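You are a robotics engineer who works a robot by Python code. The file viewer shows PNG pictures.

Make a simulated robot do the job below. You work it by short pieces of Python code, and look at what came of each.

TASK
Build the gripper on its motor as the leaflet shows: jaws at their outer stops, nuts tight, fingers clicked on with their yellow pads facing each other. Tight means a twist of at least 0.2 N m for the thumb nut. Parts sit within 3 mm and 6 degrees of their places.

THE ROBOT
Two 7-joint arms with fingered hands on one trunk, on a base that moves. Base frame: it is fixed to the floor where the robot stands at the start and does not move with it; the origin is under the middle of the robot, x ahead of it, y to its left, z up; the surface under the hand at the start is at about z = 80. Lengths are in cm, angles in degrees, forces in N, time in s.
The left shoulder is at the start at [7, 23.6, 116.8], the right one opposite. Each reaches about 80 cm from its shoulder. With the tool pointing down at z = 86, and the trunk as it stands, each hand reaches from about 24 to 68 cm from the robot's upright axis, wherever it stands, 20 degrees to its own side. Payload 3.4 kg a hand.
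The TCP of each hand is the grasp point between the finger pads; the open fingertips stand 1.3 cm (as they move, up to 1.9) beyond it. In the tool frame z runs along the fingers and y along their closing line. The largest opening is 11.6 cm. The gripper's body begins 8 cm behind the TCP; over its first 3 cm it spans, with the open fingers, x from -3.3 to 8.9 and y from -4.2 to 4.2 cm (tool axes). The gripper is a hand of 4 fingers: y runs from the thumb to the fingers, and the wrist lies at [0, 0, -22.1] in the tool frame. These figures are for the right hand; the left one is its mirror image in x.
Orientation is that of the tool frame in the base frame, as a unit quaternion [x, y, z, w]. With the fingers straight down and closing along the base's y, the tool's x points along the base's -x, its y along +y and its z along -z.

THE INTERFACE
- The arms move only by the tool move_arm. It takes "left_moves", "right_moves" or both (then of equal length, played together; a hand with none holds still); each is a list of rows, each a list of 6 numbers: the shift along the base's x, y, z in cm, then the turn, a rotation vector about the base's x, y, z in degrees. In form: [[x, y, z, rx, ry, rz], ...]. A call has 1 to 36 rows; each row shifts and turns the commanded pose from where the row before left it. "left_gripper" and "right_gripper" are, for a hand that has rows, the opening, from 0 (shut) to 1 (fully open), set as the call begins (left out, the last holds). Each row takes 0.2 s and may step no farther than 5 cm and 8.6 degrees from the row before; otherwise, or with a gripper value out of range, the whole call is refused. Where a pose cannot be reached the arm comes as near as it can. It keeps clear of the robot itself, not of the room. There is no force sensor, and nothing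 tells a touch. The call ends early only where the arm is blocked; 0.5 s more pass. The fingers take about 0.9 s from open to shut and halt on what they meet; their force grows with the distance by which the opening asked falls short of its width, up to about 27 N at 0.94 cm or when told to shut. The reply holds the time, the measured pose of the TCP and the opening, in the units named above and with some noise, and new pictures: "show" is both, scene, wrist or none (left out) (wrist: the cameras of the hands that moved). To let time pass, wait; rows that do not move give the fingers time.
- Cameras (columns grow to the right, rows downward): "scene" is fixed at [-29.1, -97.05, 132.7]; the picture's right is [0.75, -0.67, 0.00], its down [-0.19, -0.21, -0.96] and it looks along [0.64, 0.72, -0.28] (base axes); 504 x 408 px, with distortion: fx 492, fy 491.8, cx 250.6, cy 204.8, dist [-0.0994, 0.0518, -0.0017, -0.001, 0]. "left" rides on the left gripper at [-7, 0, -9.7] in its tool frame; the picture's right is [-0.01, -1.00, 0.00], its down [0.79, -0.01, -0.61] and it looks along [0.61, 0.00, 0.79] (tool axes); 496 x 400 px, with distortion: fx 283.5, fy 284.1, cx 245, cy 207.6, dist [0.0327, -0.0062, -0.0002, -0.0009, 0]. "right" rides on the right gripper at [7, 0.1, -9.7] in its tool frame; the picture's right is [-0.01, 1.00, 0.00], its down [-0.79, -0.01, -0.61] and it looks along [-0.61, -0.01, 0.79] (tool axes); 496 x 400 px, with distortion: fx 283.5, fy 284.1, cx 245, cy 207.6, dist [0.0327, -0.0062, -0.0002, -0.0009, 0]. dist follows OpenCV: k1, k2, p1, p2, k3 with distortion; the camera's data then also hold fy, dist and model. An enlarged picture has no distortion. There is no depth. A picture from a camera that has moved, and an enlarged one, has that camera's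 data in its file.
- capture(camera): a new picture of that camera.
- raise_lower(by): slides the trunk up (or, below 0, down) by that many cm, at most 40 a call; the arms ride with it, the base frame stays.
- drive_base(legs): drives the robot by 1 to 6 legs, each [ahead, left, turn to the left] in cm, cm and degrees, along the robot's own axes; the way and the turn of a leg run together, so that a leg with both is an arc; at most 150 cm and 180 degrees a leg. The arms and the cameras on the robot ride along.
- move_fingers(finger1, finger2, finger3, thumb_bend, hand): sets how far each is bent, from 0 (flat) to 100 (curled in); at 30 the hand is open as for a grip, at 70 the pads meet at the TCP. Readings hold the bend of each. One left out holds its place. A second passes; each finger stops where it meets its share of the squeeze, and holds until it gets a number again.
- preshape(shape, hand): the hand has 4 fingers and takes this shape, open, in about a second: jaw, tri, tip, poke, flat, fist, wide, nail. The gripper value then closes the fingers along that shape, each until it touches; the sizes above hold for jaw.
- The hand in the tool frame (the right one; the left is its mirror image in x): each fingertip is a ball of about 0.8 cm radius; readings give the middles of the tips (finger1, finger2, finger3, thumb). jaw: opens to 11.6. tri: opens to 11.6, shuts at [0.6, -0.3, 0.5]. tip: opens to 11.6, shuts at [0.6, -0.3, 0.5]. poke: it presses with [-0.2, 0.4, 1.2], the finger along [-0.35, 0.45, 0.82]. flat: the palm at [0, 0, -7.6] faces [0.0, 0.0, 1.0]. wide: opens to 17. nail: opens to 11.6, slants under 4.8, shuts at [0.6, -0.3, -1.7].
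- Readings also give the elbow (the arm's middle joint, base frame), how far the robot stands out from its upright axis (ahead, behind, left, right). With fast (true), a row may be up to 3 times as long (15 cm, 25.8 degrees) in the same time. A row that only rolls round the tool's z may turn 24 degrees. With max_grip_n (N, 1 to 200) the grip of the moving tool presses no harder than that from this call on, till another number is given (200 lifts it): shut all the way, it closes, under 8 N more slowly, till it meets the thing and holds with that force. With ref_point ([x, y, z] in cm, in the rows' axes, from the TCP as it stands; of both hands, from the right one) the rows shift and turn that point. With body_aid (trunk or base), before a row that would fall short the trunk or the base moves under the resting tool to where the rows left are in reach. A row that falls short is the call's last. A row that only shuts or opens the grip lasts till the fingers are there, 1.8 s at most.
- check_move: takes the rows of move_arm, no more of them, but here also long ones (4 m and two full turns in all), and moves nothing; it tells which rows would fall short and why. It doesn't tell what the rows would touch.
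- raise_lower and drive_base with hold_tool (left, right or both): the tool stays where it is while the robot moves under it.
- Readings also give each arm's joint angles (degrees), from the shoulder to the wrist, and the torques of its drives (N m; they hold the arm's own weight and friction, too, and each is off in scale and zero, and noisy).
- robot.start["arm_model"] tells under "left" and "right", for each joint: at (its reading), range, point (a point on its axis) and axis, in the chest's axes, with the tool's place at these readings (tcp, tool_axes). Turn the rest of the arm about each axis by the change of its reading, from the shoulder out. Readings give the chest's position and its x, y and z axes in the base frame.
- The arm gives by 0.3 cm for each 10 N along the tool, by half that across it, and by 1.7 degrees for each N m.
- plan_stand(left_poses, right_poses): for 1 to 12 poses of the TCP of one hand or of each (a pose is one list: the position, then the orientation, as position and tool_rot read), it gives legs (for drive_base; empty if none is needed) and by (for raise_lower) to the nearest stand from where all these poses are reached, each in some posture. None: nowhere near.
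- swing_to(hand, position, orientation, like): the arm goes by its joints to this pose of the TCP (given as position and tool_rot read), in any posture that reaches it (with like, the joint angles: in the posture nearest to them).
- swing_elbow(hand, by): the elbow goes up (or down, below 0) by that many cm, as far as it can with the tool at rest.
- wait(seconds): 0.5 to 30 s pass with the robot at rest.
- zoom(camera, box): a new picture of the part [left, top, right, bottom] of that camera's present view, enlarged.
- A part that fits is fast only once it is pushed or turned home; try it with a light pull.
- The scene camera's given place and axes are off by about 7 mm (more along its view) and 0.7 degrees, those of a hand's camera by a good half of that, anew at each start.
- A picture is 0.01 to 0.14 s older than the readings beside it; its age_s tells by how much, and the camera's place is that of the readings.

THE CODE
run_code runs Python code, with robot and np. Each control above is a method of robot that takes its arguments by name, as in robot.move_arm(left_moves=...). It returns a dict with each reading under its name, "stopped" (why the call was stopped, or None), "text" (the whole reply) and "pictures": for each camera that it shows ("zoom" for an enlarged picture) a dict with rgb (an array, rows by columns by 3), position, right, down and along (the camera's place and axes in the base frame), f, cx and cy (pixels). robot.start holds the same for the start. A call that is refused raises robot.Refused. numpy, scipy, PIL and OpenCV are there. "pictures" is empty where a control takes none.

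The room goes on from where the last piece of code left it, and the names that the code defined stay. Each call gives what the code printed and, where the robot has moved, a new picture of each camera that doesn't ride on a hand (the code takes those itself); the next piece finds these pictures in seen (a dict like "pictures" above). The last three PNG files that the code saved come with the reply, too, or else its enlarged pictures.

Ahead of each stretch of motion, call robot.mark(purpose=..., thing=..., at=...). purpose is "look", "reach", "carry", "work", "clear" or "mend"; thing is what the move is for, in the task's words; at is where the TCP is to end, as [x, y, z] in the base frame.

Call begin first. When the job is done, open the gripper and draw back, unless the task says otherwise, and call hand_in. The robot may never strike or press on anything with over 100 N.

Request:
begin()

```text
The code runs in /workdir/runs/start0.
t: 0.0
left_position: [46.18, 15.66, 113.3]
left_tool_rot: [0.0, 1.0, 0.0, 0.0]
left_gripper_width: 11.61
left_shape: jaw
left_bend: [30.0, 30.0, 30.0, 30.0]
left_fingertips: [[-1.82, 6.63, 0.48], [1.89, 6.64, 0.43], [1.91, -6.58, 0.5], [-1.92, -6.65, 0.44]]
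left_joint angles: [100.7, 37.1, -70.3, 93.6, -79.1, 115.2, -29.6]
left_joint torques: [11.41, -0.2, 4.93, -1.15, -0.15, 0.01, 0.15]
left_elbow: [29.96, 37.87, 122.25]
right_position: [43.08, -18.91, 110.25]
right_tool_rot: [0.0, 1.0, 0.0, -0.001]
right_gripper_width: 11.6
right_shape: jaw
right_bend: [30.0, 30.0, 30.0, 30.0]
right_fingertips: [[1.83, 6.6, 0.48], [-1.91, 6.63, 0.6], [-1.93, -6.61, 0.47], [1.89, -6.62, 0.51]]
right_joint angles: [92.9, 46.7, -65.1, 106.3, 100.2, -115.2, -27.7]
right_joint torques: [11.91, 0.33, 4.86, -0.57, 0.02, -0.03, -0.14]
right_elbow: [27.46, -41.67, 118.75]
trunk travel left (down, up): [-67.5, 26.5]
robot x, y, heading: [0.05, 0.01, -0.0]
stands out: [55.7, 26.3, 45.3, 49.1]
chest position: [0.35, -0.11, 116.87]
chest axes: [[1.0, 0.0, -0.0029], [0.0, 1.0, 0.0002], [0.0029, -0.0002, 1.0]]
at 0 s; pictures: scene
```

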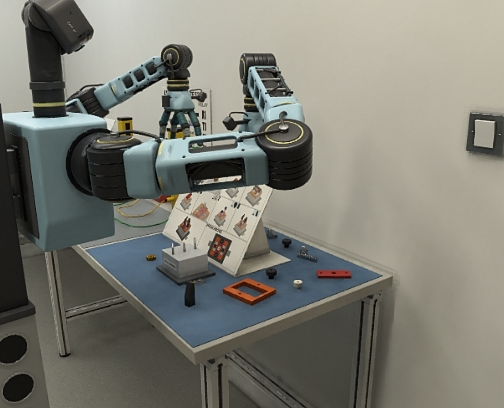

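```python
from PIL import Image
import cv2, json
def save(p,name,scale=1):
    im=Image.fromarray(p['rgb'])
    if scale!=1: im=im.resize((int(im.width*scale),int(im.height*scale)),Image.LANCZOS)
    im.save(name)
print(robot.start.keys())
print(robot.start['arm_model'])
r=robot.capture(camera='left'); print(r['text']); L0=r['pictures']['left']; print({k:v for k,v in L0.items() if k!='rgb'})
r=robot.capture(camera='right'); R0=r['pictures']['right']
save(L0,'l.png',2); save(R0,'r.png',2)
r=robot.zoom(camera='scene',box=[130,170,370,330]); save(r['pictures']['zoom'],'z.png'); print(r['pictures']['zoom']['rgb'].shape)
```

```text
dict_keys(['stopped', 'text', 't', 'left_position', 'left_tool_rot', 'left_gripper_width', 'left_shape', 'left_bend', 'left_fingertips', 'left_joint angles', 'left_joint torques', 'left_elbow', 'right_position', 'right_tool_rot', 'right_gripper_width', 'right_shape', 'right_bend', 'right_fingertips', 'right_joint angles', 'right_joint torques', 'right_elbow', 'trunk travel left (down, up)', 'robot x, y, heading', 'stands out', 'chest position', 'chest axes', 'pictures', 'arm_model'])
{'left': {'at': [100.65, 37.12, -70.26, 93.56, -79.06, 115.22, -29.65], 'range': [[-66.0, 170.0], [-23.0, 147.0], [-147.0, 147.0], [2.0, 144.0], [-164.0, 164.0], [-115.0, 115.0], [-172.0, 172.0]], 'point': [[6.66, 16.94, 0.03], [6.66, 23.63, 0.02], [13.08, 28.58, 1.25], [29.49, 37.99, 5.37], [36.14, 31.94, 10.04], [45.33, 15.71, 18.88], [45.36, 15.71, 13.38]], 'axis': [[0.0, -1.0, 0.0002], [-0.1878, 0.0002, 0.9822], [-0.7831, -0.6036, -0.1496], [0.377, -0.2695, -0.8861], [-0.445, 0.7864, -0.4285], [0.8691, 0.4946, 0.0052], [-0.0058, -0.0003, 1.0]], 'slides': [False, False, False, False, False, False, False], 'tcp': [45.46, 15.72, -3.26], 'tool_axes': [[-1.0, 0.0001,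 -0.0058], [0.0001, 1.0, 0.0003], [0.0058, 0.0003, -1.0]]}, 'right': {'at': [92.94, 46.7, -65.07, 106.28, 100.16, -115.21, -27.7], 'range': [[-66.0, 170.0], [-23.0, 147.0], [-147.0, 147.0], [2.0, 144.0], [-164.0, 164.0], [-115.0, 115.0], [-172.0, 172.0]], 'point': [[6.66, -16.9, 0.03], [6.66, -23.59, 0.03], [12.28, -29.56, 0.34], [27.21, -41.71, 2.36], [33.67, -35.43, 6.99], [42.31, -18.9, 15.82], [42.34, -18.9, 10.32]], 'axis': [[0.0, -1.0, 0.0002], [0.0542, -0.0002, -0.9985], [0.6848, -0.7277, 0.0373], [-0.3555, -0.2889, 0.8889], [0.4186, 0.8011, 0.4278], [0.8853, -0.4649, 0.0044], [0.0049, -0.0002, -1.0]], 'slides': [False, False, False, False, False, False, False], 'tcp': [42.42, -18.9, -6.33], 'tool_axes': [[-1.0, 0.0, -0.0049], [0.0, 1.0, -0.0002], [0.0049, -0.0002, -1.0]]}}
taken
{'position': array([ 53.03,  15.82, 122.93]), 'right': array([ 0.0079, -1.    , -0.0022]), 'down': array([-0.7948, -0.0077,  0.6068]), 'along': array([-0.6068, -0.0031, -0.7948]), 'f': 283.5, 'cx': 245.0, 'cy': 207.6, 'fy': 284.1, 'dist': array([ 0.0327, -0.0062, -0.0002, -0.0009,  0.    ]), 'model': 'radial', 'age_s': 0.111}
(408, 504, 3)
at 0 s; pictures: l.png, r.png, z.png
```

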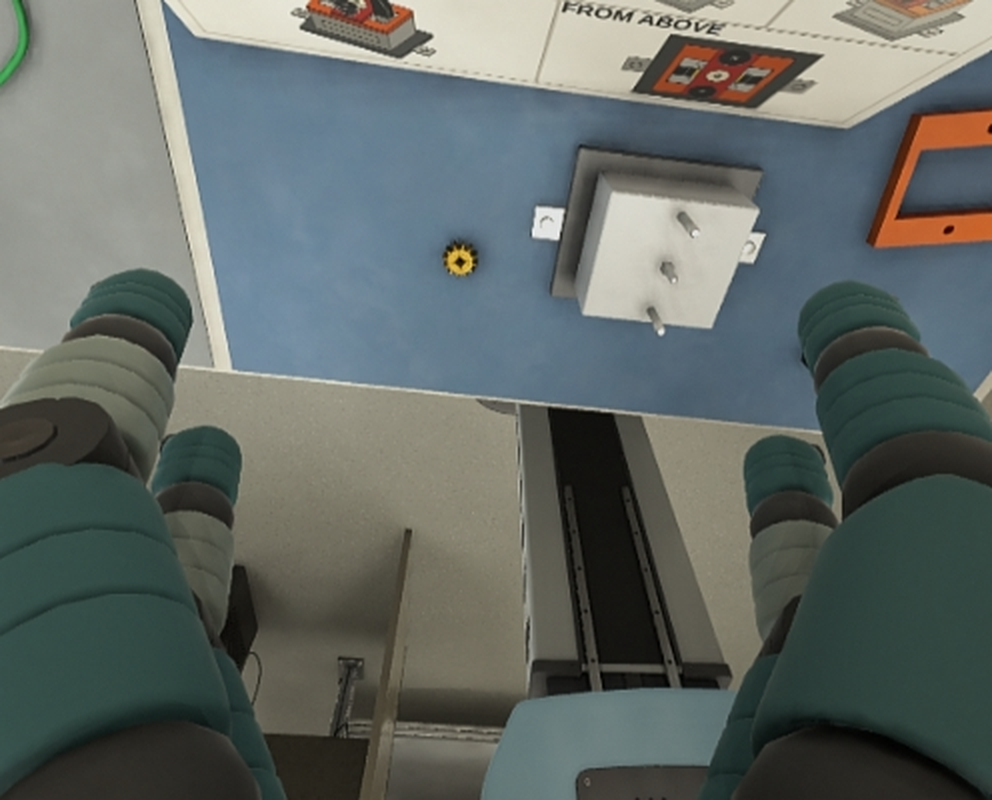

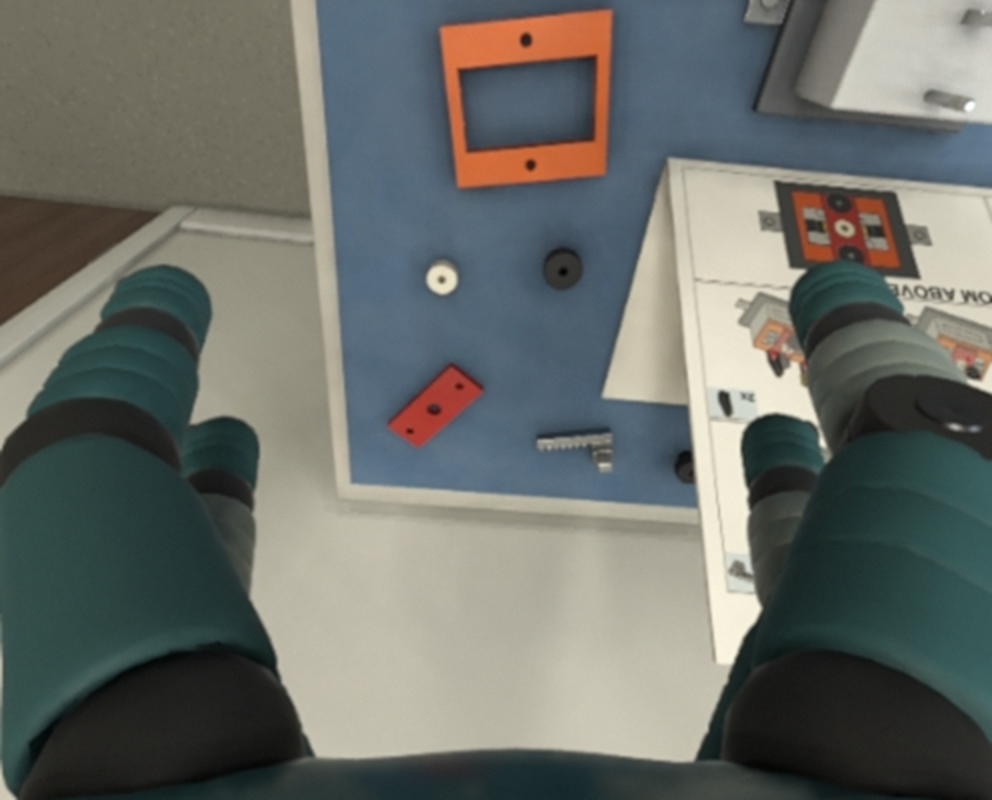

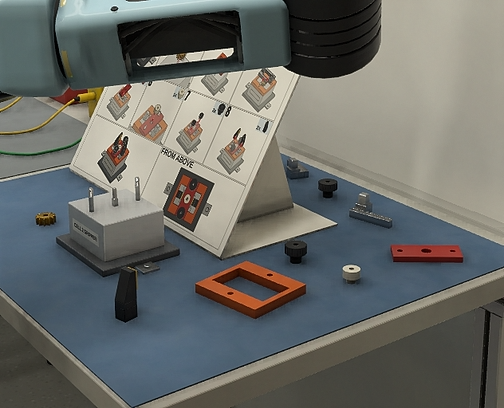

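```python
def Z(cam,box,name=None,scale=2):
    r=robot.zoom(camera=cam,box=box); p=r['pictures']['zoom']
    if name: save(p,name,scale)
    return p
p=Z('scene',[160,180,280,277],'z1.png')
p=Z('scene',[195,180,275,245],'z2.png')
p=Z('scene',[160,195,240,260],'z3.png')
print({k:v for k,v in p.items() if k!='rgb'})
```

```text
{'position': array([-29.1 , -97.05, 132.7 ]), 'right': array([ 0.7464, -0.6655,  0.    ]), 'down': array([-0.1881, -0.2109, -0.9592]), 'along': array([ 0.6384,  0.7159, -0.2826]), 'f': 3076.1, 'cx': 569.4, 'cy': 61.3, 'age_s': 0.105}
at 0 s; pictures: z1.png, z2.png, z3.png
```

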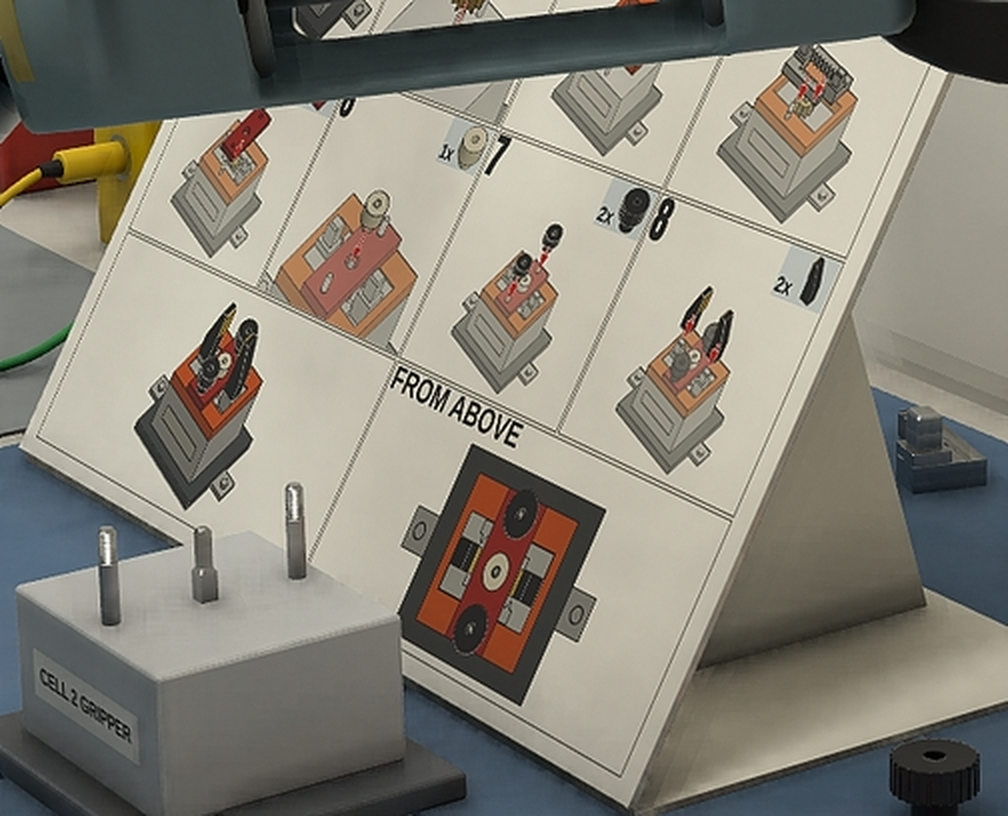

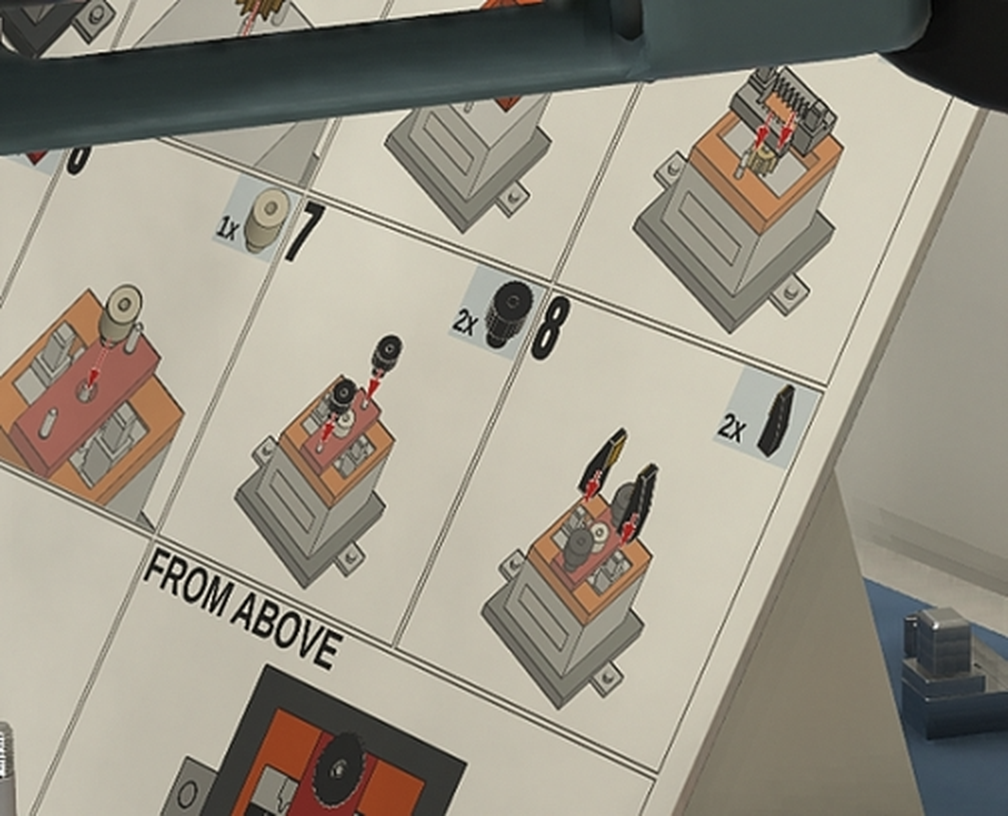

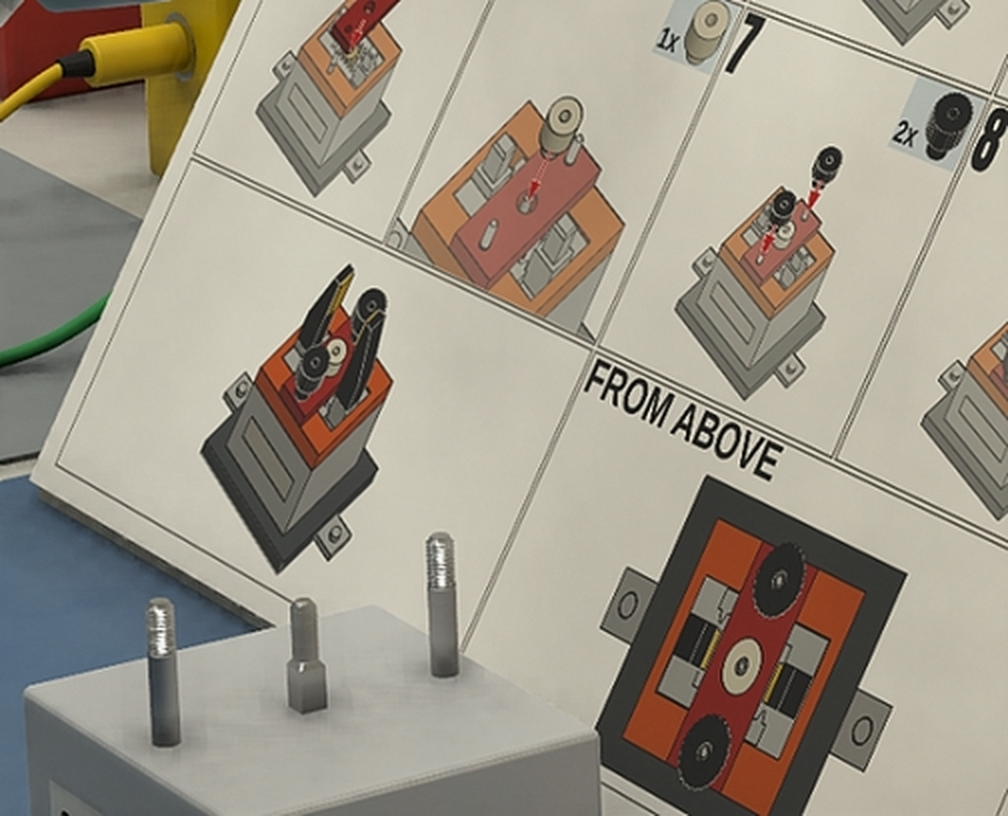

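```python
p=Z('left',[260,55,400,175],'z1.png')
p=Z('left',[190,97,270,162],'z2.png')
p=Z('left',[305,5,415,90],'z3.png')
```

```text
at 0 s; pictures: z1.png, z2.png, z3.png
```

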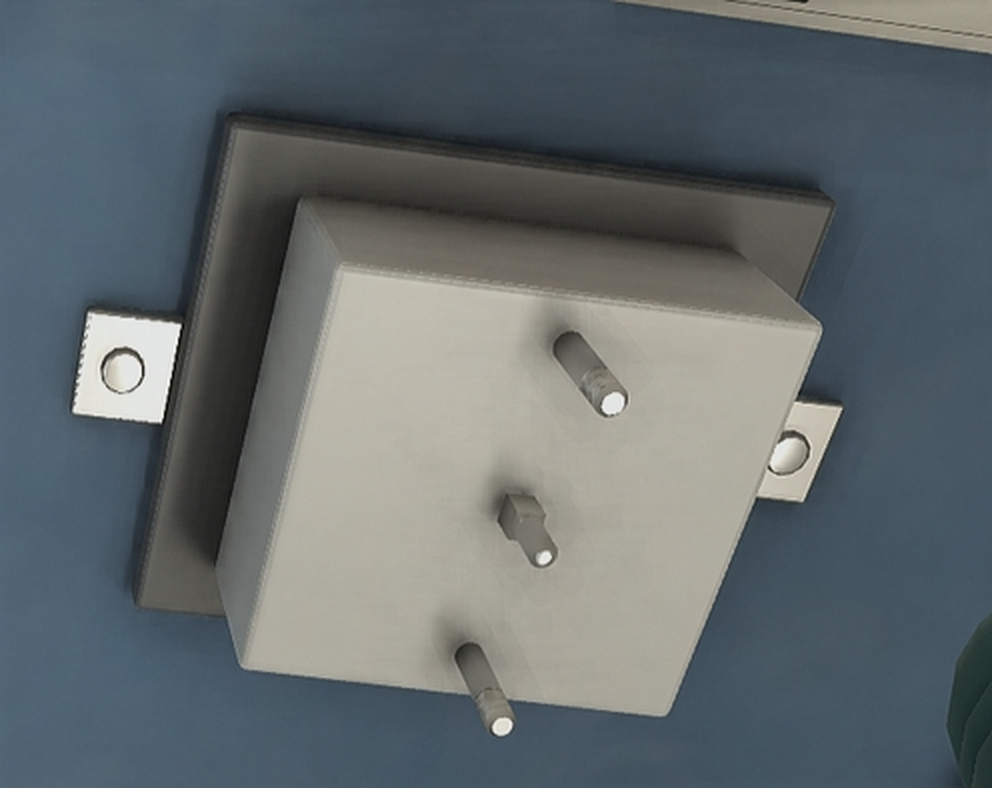

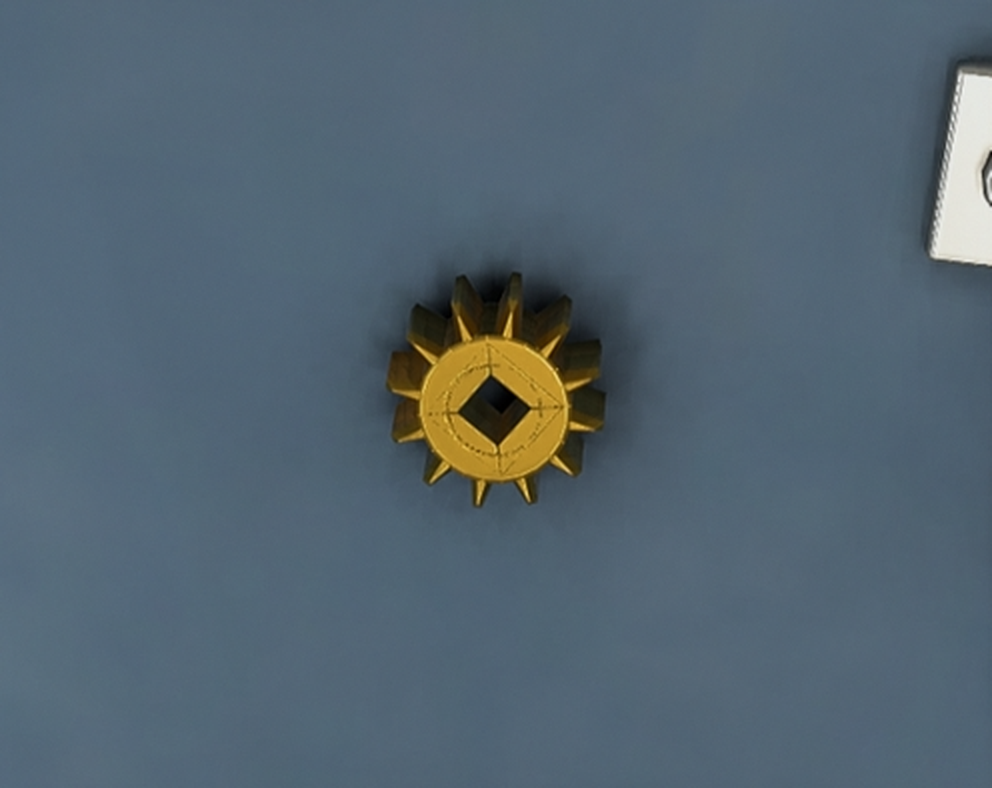

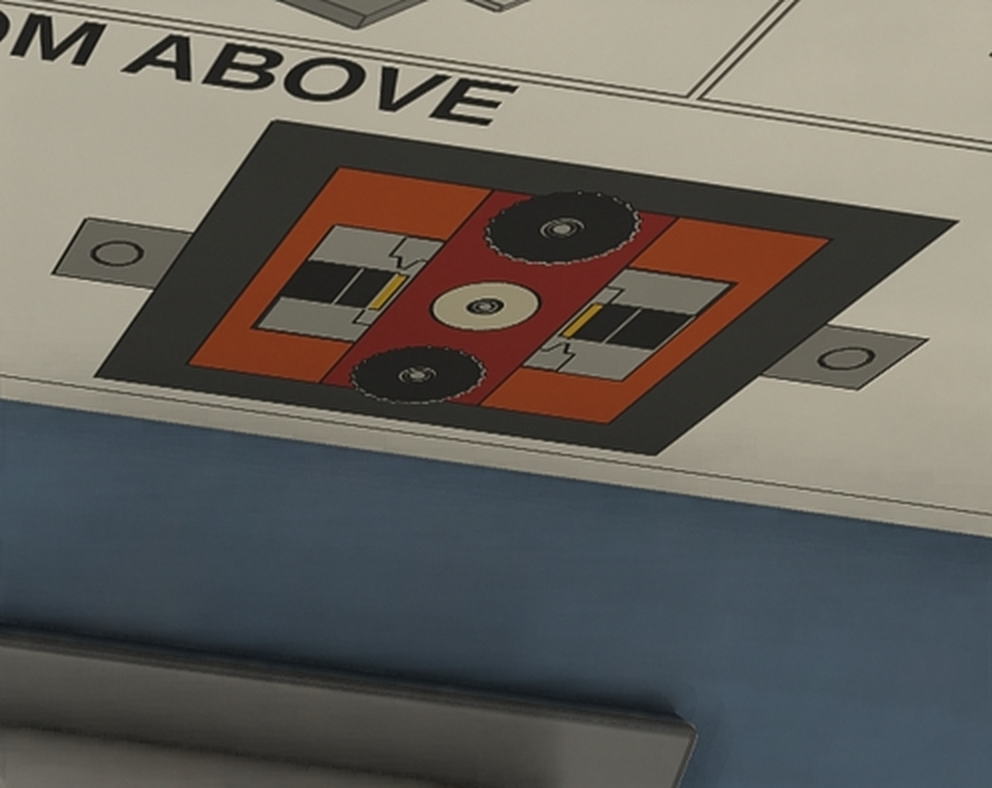

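```python
p=Z('right',[205,0,325,100],'z1.png')
p=Z('right',[190,115,310,230],'z2.png')
p=Z('right',[260,185,360,265],'z3.png')
```

```text
at 0 s; pictures: z1.png, z2.png, z3.png
```

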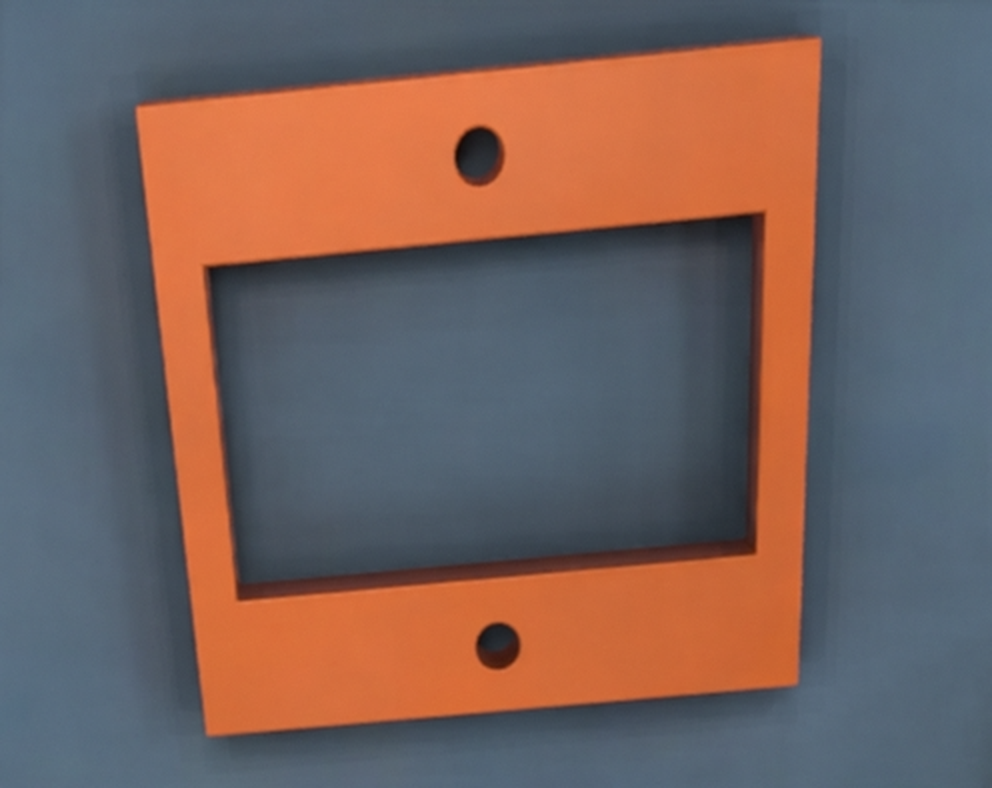

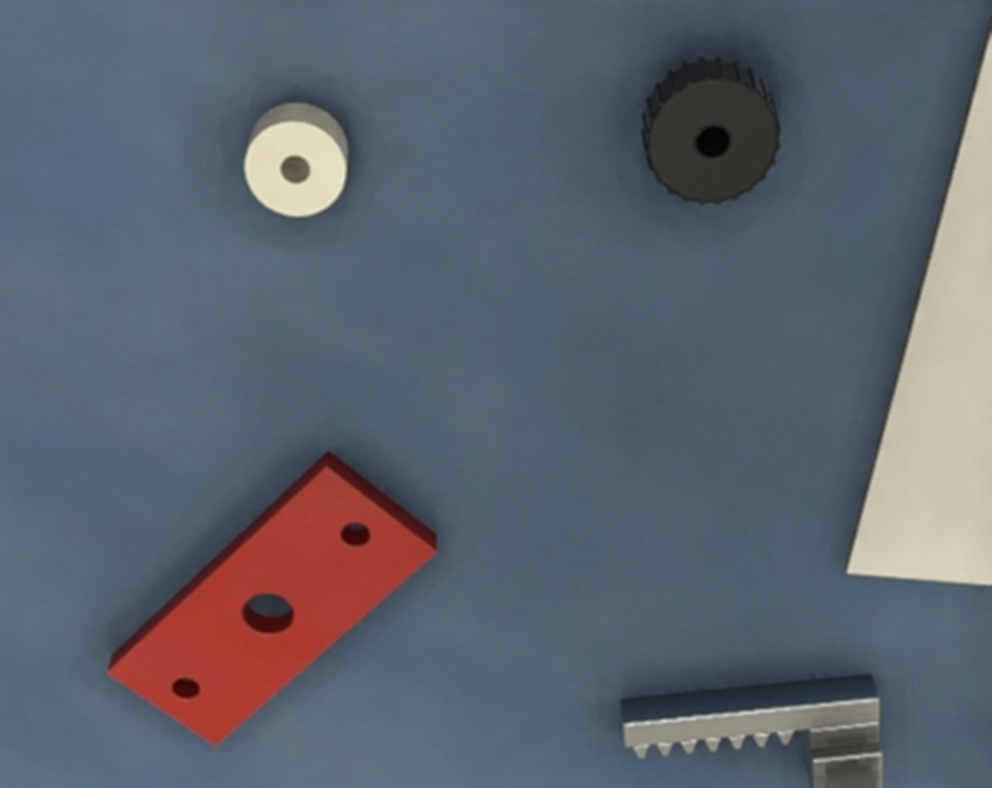

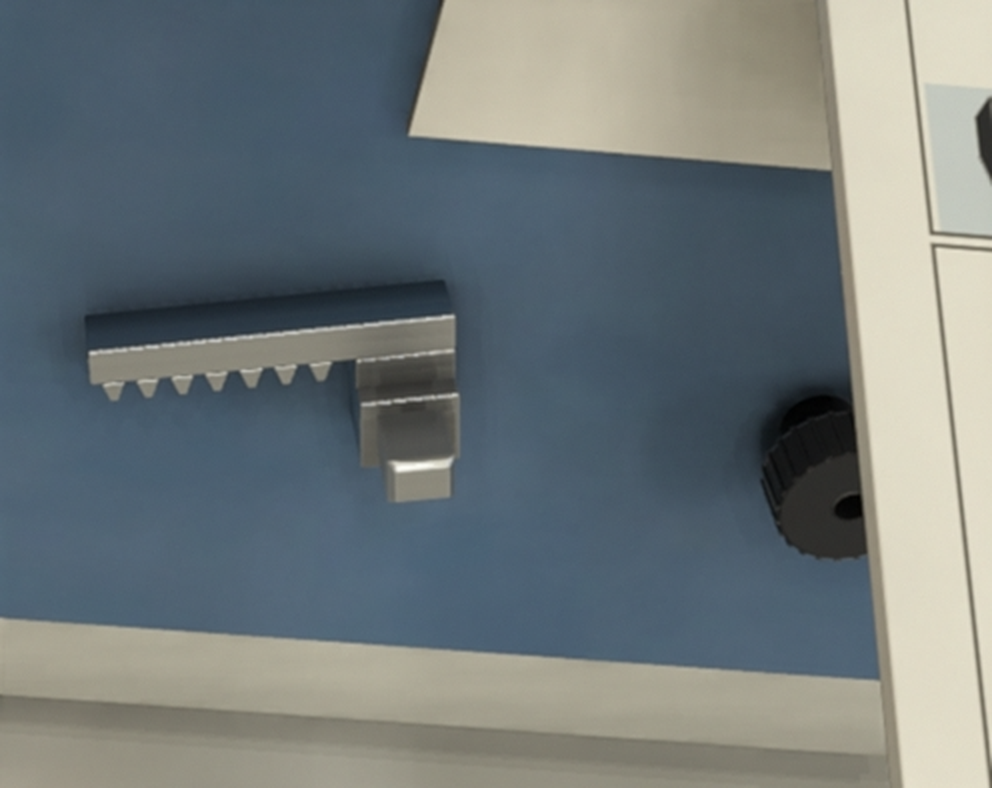

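```python
p=Z('scene',[255,220,339,288],'z1.png')
p=Z('scene',[140,235,224,303],'z2.png')
p=Z('scene',[215,255,319,328],'z3.png')
```

```text
at 0 s; pictures: z1.png, z2.png, z3.png
```

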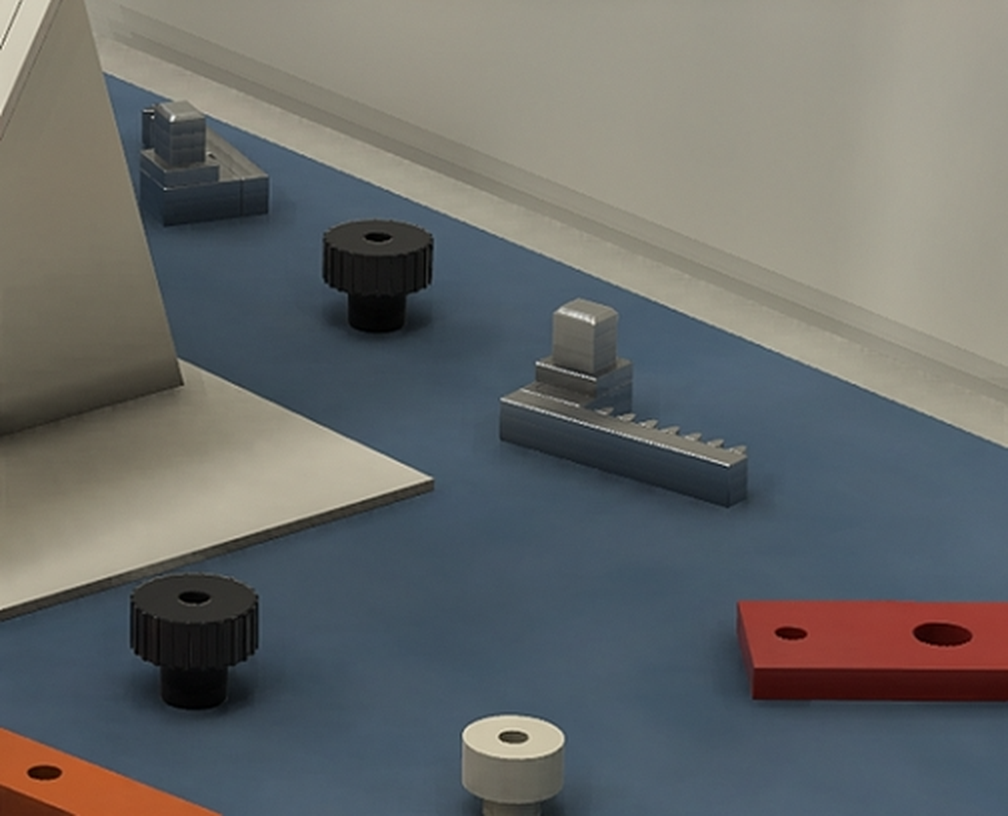

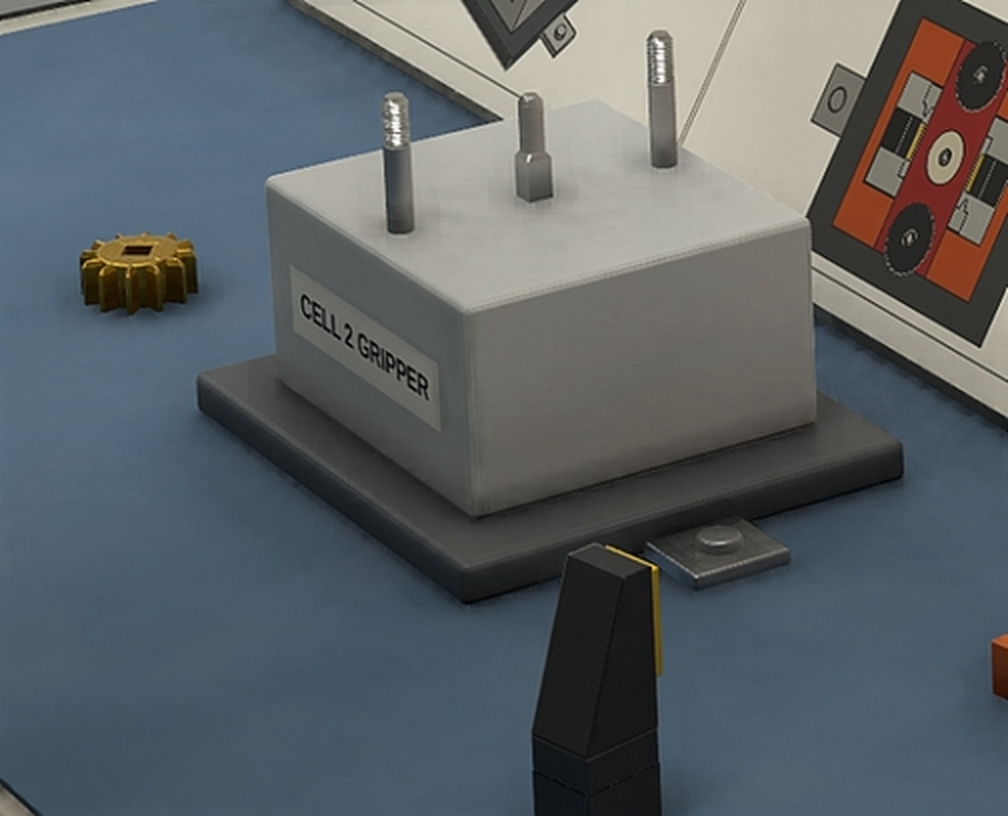

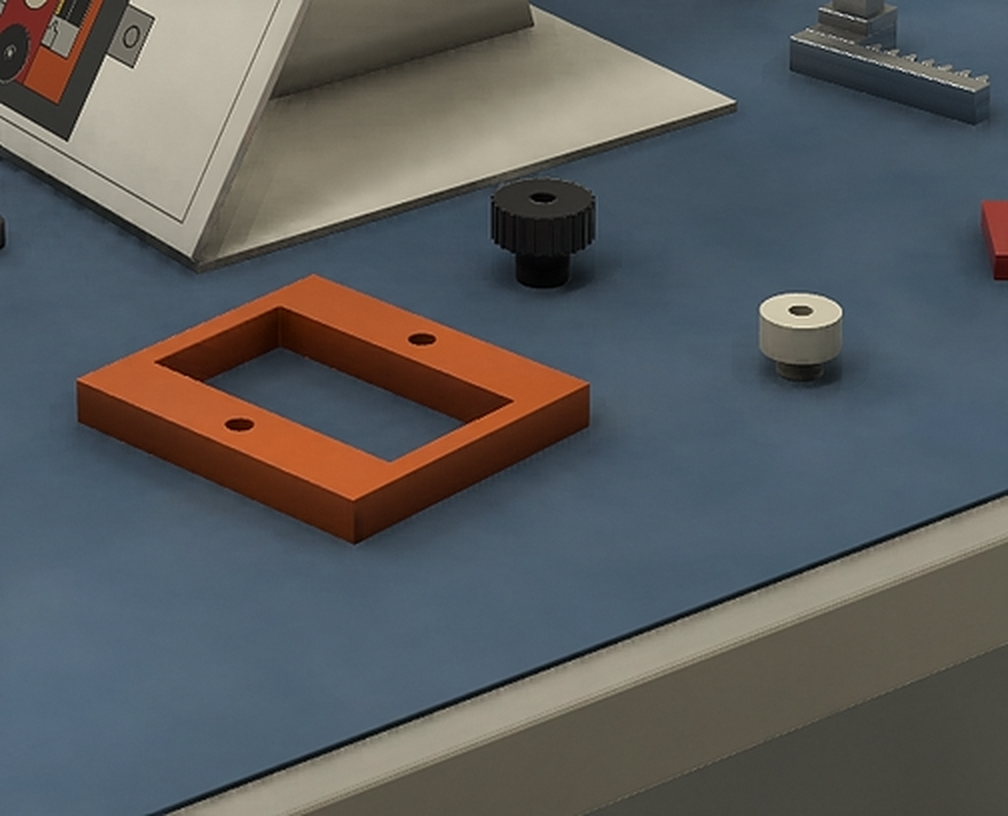

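```python
from scipy.spatial.transform import Rotation as Rot
from scipy.optimize import least_squares
np.set_printoptions(precision=3,suppress=True,linewidth=160)
P={}
def Z(cam,box,key,scale=2):
    r=robot.zoom(camera=cam,box=[float(b) for b in box]); p=r['pictures']['zoom']; p['scale']=scale; p['cam']=cam; P[key]=p
    save(p,key+'.png',scale); return p
def axes(p):
    R=np.array([p['right'],p['down'],p['along']],float).T
    U,S,Vt=np.linalg.svd(R); return U@Vt
def ray(p,u,v,s=None):
    if s is None: s=p.get('scale',1)
    u=(u+.5)/s-.5; v=(v+.5)/s-.5
    fy=p.get('fy',p['f'])
    if p.get('dist') is not None:
        K=np.array([[p['f'],0,p['cx']],[0,fy,p['cy']],[0,0,1.]])
        x,y=cv2.undistortPoints(np.array([[[u,v]]],float),K,np.array(p['dist'],float))[0,0]
    else: x=(u-p['cx'])/p['f']; y=(v-p['cy'])/fy
    d=axes(p)@np.array([x,y,1.]); return np.array(p['position'],float),d/np.linalg.norm(d)
def onz(p,u,v,z,s=None):
    o,d=ray(p,u,v,s); return o+d*(z-o[2])/d[2]
def proj(p,X,s=None):
    if s is None: s=p.get('scale',1)
    X=np.atleast_2d(np.array(X,float)); c=(X-p['position'])@axes(p)
    x=c[:,0]/c[:,2]; y=c[:,1]/c[:,2]
    if p.get('dist') is not None:
        k1,k2,p1,p2,k3=p['dist']; r2=x*x+y*y; f=1+k1*r2+k2*r2*r2+k3*r2**3
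        x,y=x*f+2*p1*x*y+p2*(r2+2*x*x), y*f+p1*(r2+2*y*y)+2*p2*x*y
    u=p['f']*x+p['cx']; v=p.get('fy',p['f'])*y+p['cy']
    return np.stack([(u+.5)*s-.5,(v+.5)*s-.5],1)
def tri(*rays):
    A=np.zeros((3,3));b=np.zeros(3)
    for o,d in rays:
        M=np.eye(3)-np.outer(d,d);A+=M;b+=M@o
    X=np.linalg.solve(A,b)
    return X,[round(float(np.linalg.norm(np.cross(X-o,d))),3) for o,d in rays]
Z('left',[260,55,400,175],'Lmot');Z('left',[190,97,270,162],'Lpin')
Z('right',[205,0,325,100],'Rfr');Z('right',[190,115,310,230],'Rmid');Z('right',[260,185,360,265],'Rrack')
Z('scene',[255,220,339,288],'Sback');Z('scene',[140,235,224,303],'Smot');Z('scene',[215,255,319,328],'Sfr')
print('stud far top',tri(ray(P['Lmot'],613,403),ray(P['Smot'],659,33)))
print('stud near top',tri(ray(P['Lmot'],502,725),ray(P['Smot'],396,95)))
print('shaft top',tri(ray(P['Lmot'],544,557),ray(P['Smot'],530,95)))
print('mot corner near right',tri(ray(P['Lmot'],668,715),ray(P['Smot'],468,313)))
print('mot corner near left',tri(ray(P['Lmot'],242,666),ray(P['Smot'],267,181)))
print('mot corner far right',tri(ray(P['Lmot'],821,328),ray(P['Smot'],809,221)))
print('pinion',tri(ray(P['Lpin'],494,409),ray(P['Smot'],137,249)))
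print('frame hole near',tri(ray(P['Rfr'],479,155),ray(P['Sfr'],239,424)))
print('frame hole far',tri(ray(P['Rfr'],498,646),ray(P['Sfr'],421,339)))
print('cap',tri(ray(P['Rmid'],295,169),ray(P['Sfr'],800,311)))
print('nut1',tri(ray(P['Rmid'],712,141),ray(P['Sfr'],543,198)))
print('nut2',tri(ray(P['Rrack'],850,507),ray(P['Sback'],377,237)))
print('bar mid',tri(ray(P['Rmid'],268,613),ray(P['Sback'],942,634)))
print('rack post',tri(ray(P['Rrack'],420,483),ray(P['Sback'],584,308)))
Z('right',[400,0,496,78],'Rmot'); Z('left',[420,45,496,135],'Lfr'); Z('scene',[165,270,225,318],'Sfin')
```

```text
stud far top (array([40.611,  3.119, 88.   ]), [0.034, 0.034])
stud near top (array([33.975,  3.817, 88.053]), [0.161, 0.161])
shaft top (array([37.288,  3.486, 87.282]), [0.06, 0.06])
mot corner near right (array([32.507, -0.963, 84.912]), [0.13, 0.13])
mot corner near left (array([33.609,  8.776, 84.715]), [0.192, 0.192])
mot corner far right (array([41.027, -1.78 , 84.909]), [0.077, 0.077])
pinion (array([35.49 , 18.057, 79.737]), [0.198, 0.198])
frame hole near (array([ 39.119, -16.823,  79.828]), [0.117, 0.117])
frame hole far (array([ 45.822, -16.263,  79.797]), [0.21, 0.21])
cap (array([ 53.35 , -22.513,  80.516]), [0.326, 0.326])
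nut1 (array([ 52.697, -13.705,  80.859]), [0.284, 0.284])
nut2 (array([72.446, -0.243, 80.673]), [0.523, 0.523])
bar mid (array([ 65.571, -23.975,  79.784]), [0.421, 0.421])
rack post (array([70.828, -8.731, 81.661]), [0.525, 0.525])
at 0 s; pictures: Rmot.png, Lfr.png, Sfin.png
```

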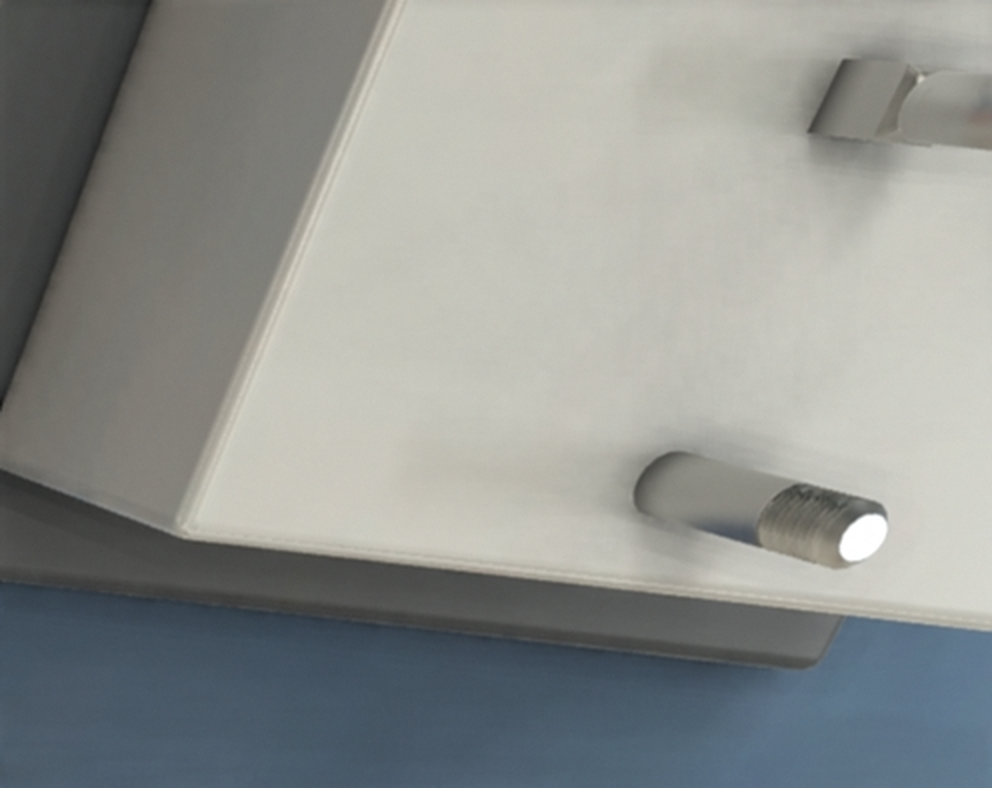

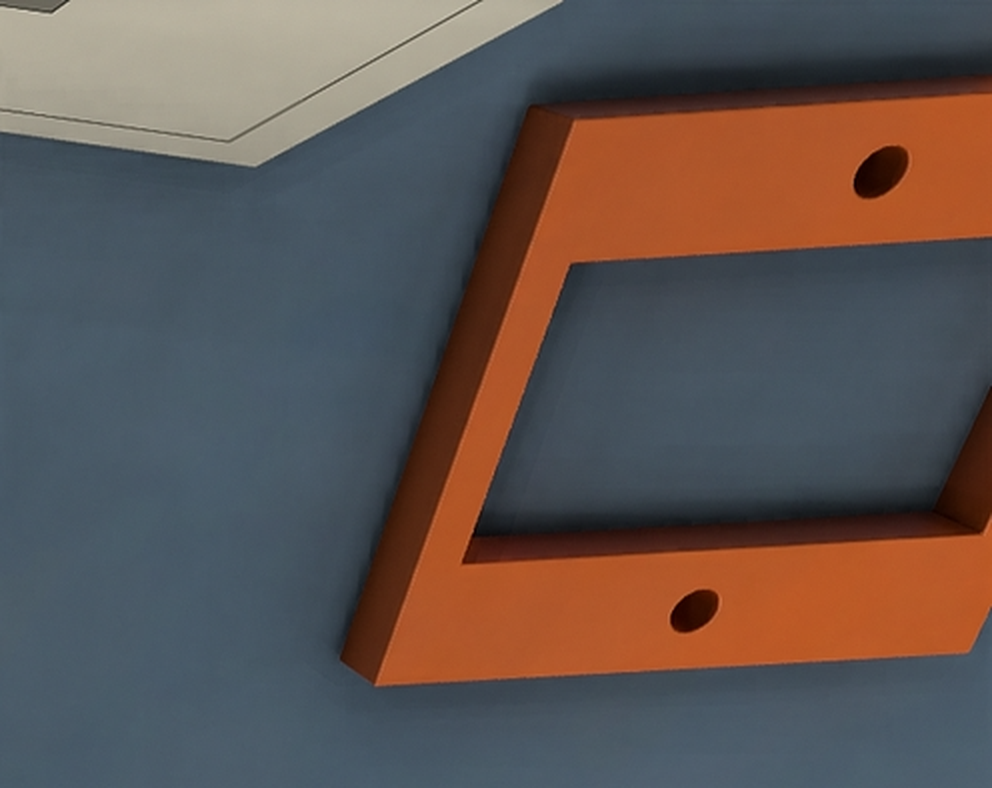

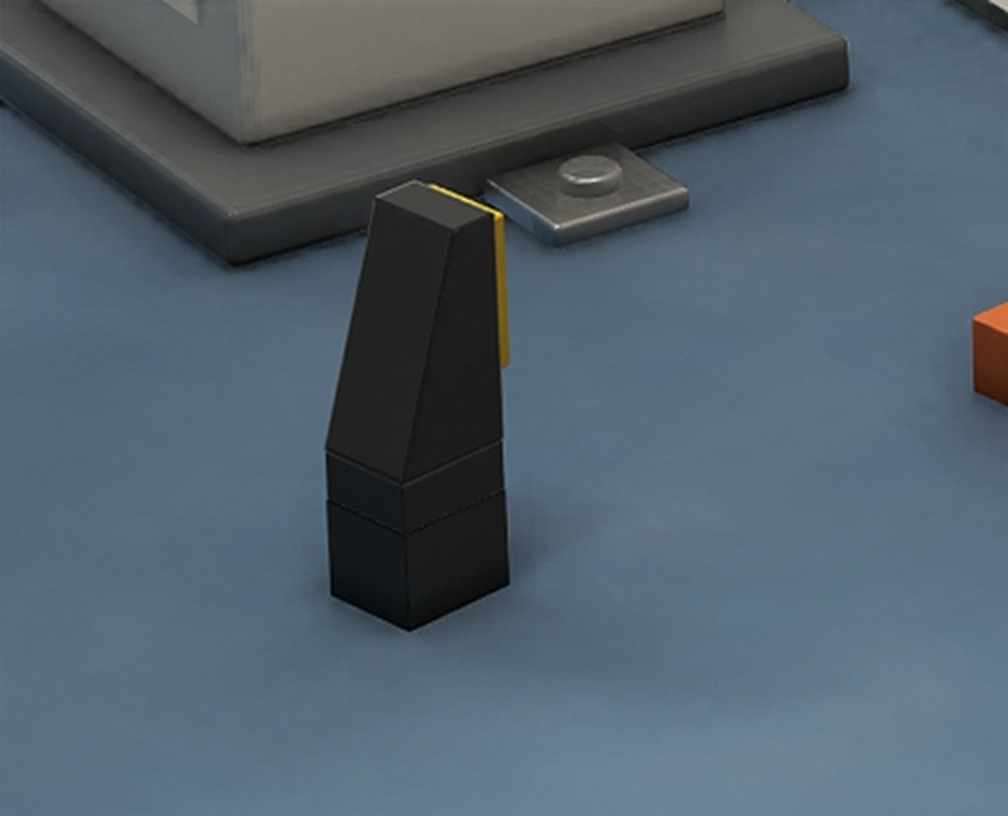

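```python
Z('scene',[70,140,270,300],'Swide');Z('right',[290,60,496,350],'Rleaf');Z('left',[60,0,330,200],'Lwide')
```

```text
at 0 s; pictures: Swide.png, Rleaf.png, Lwide.png
```

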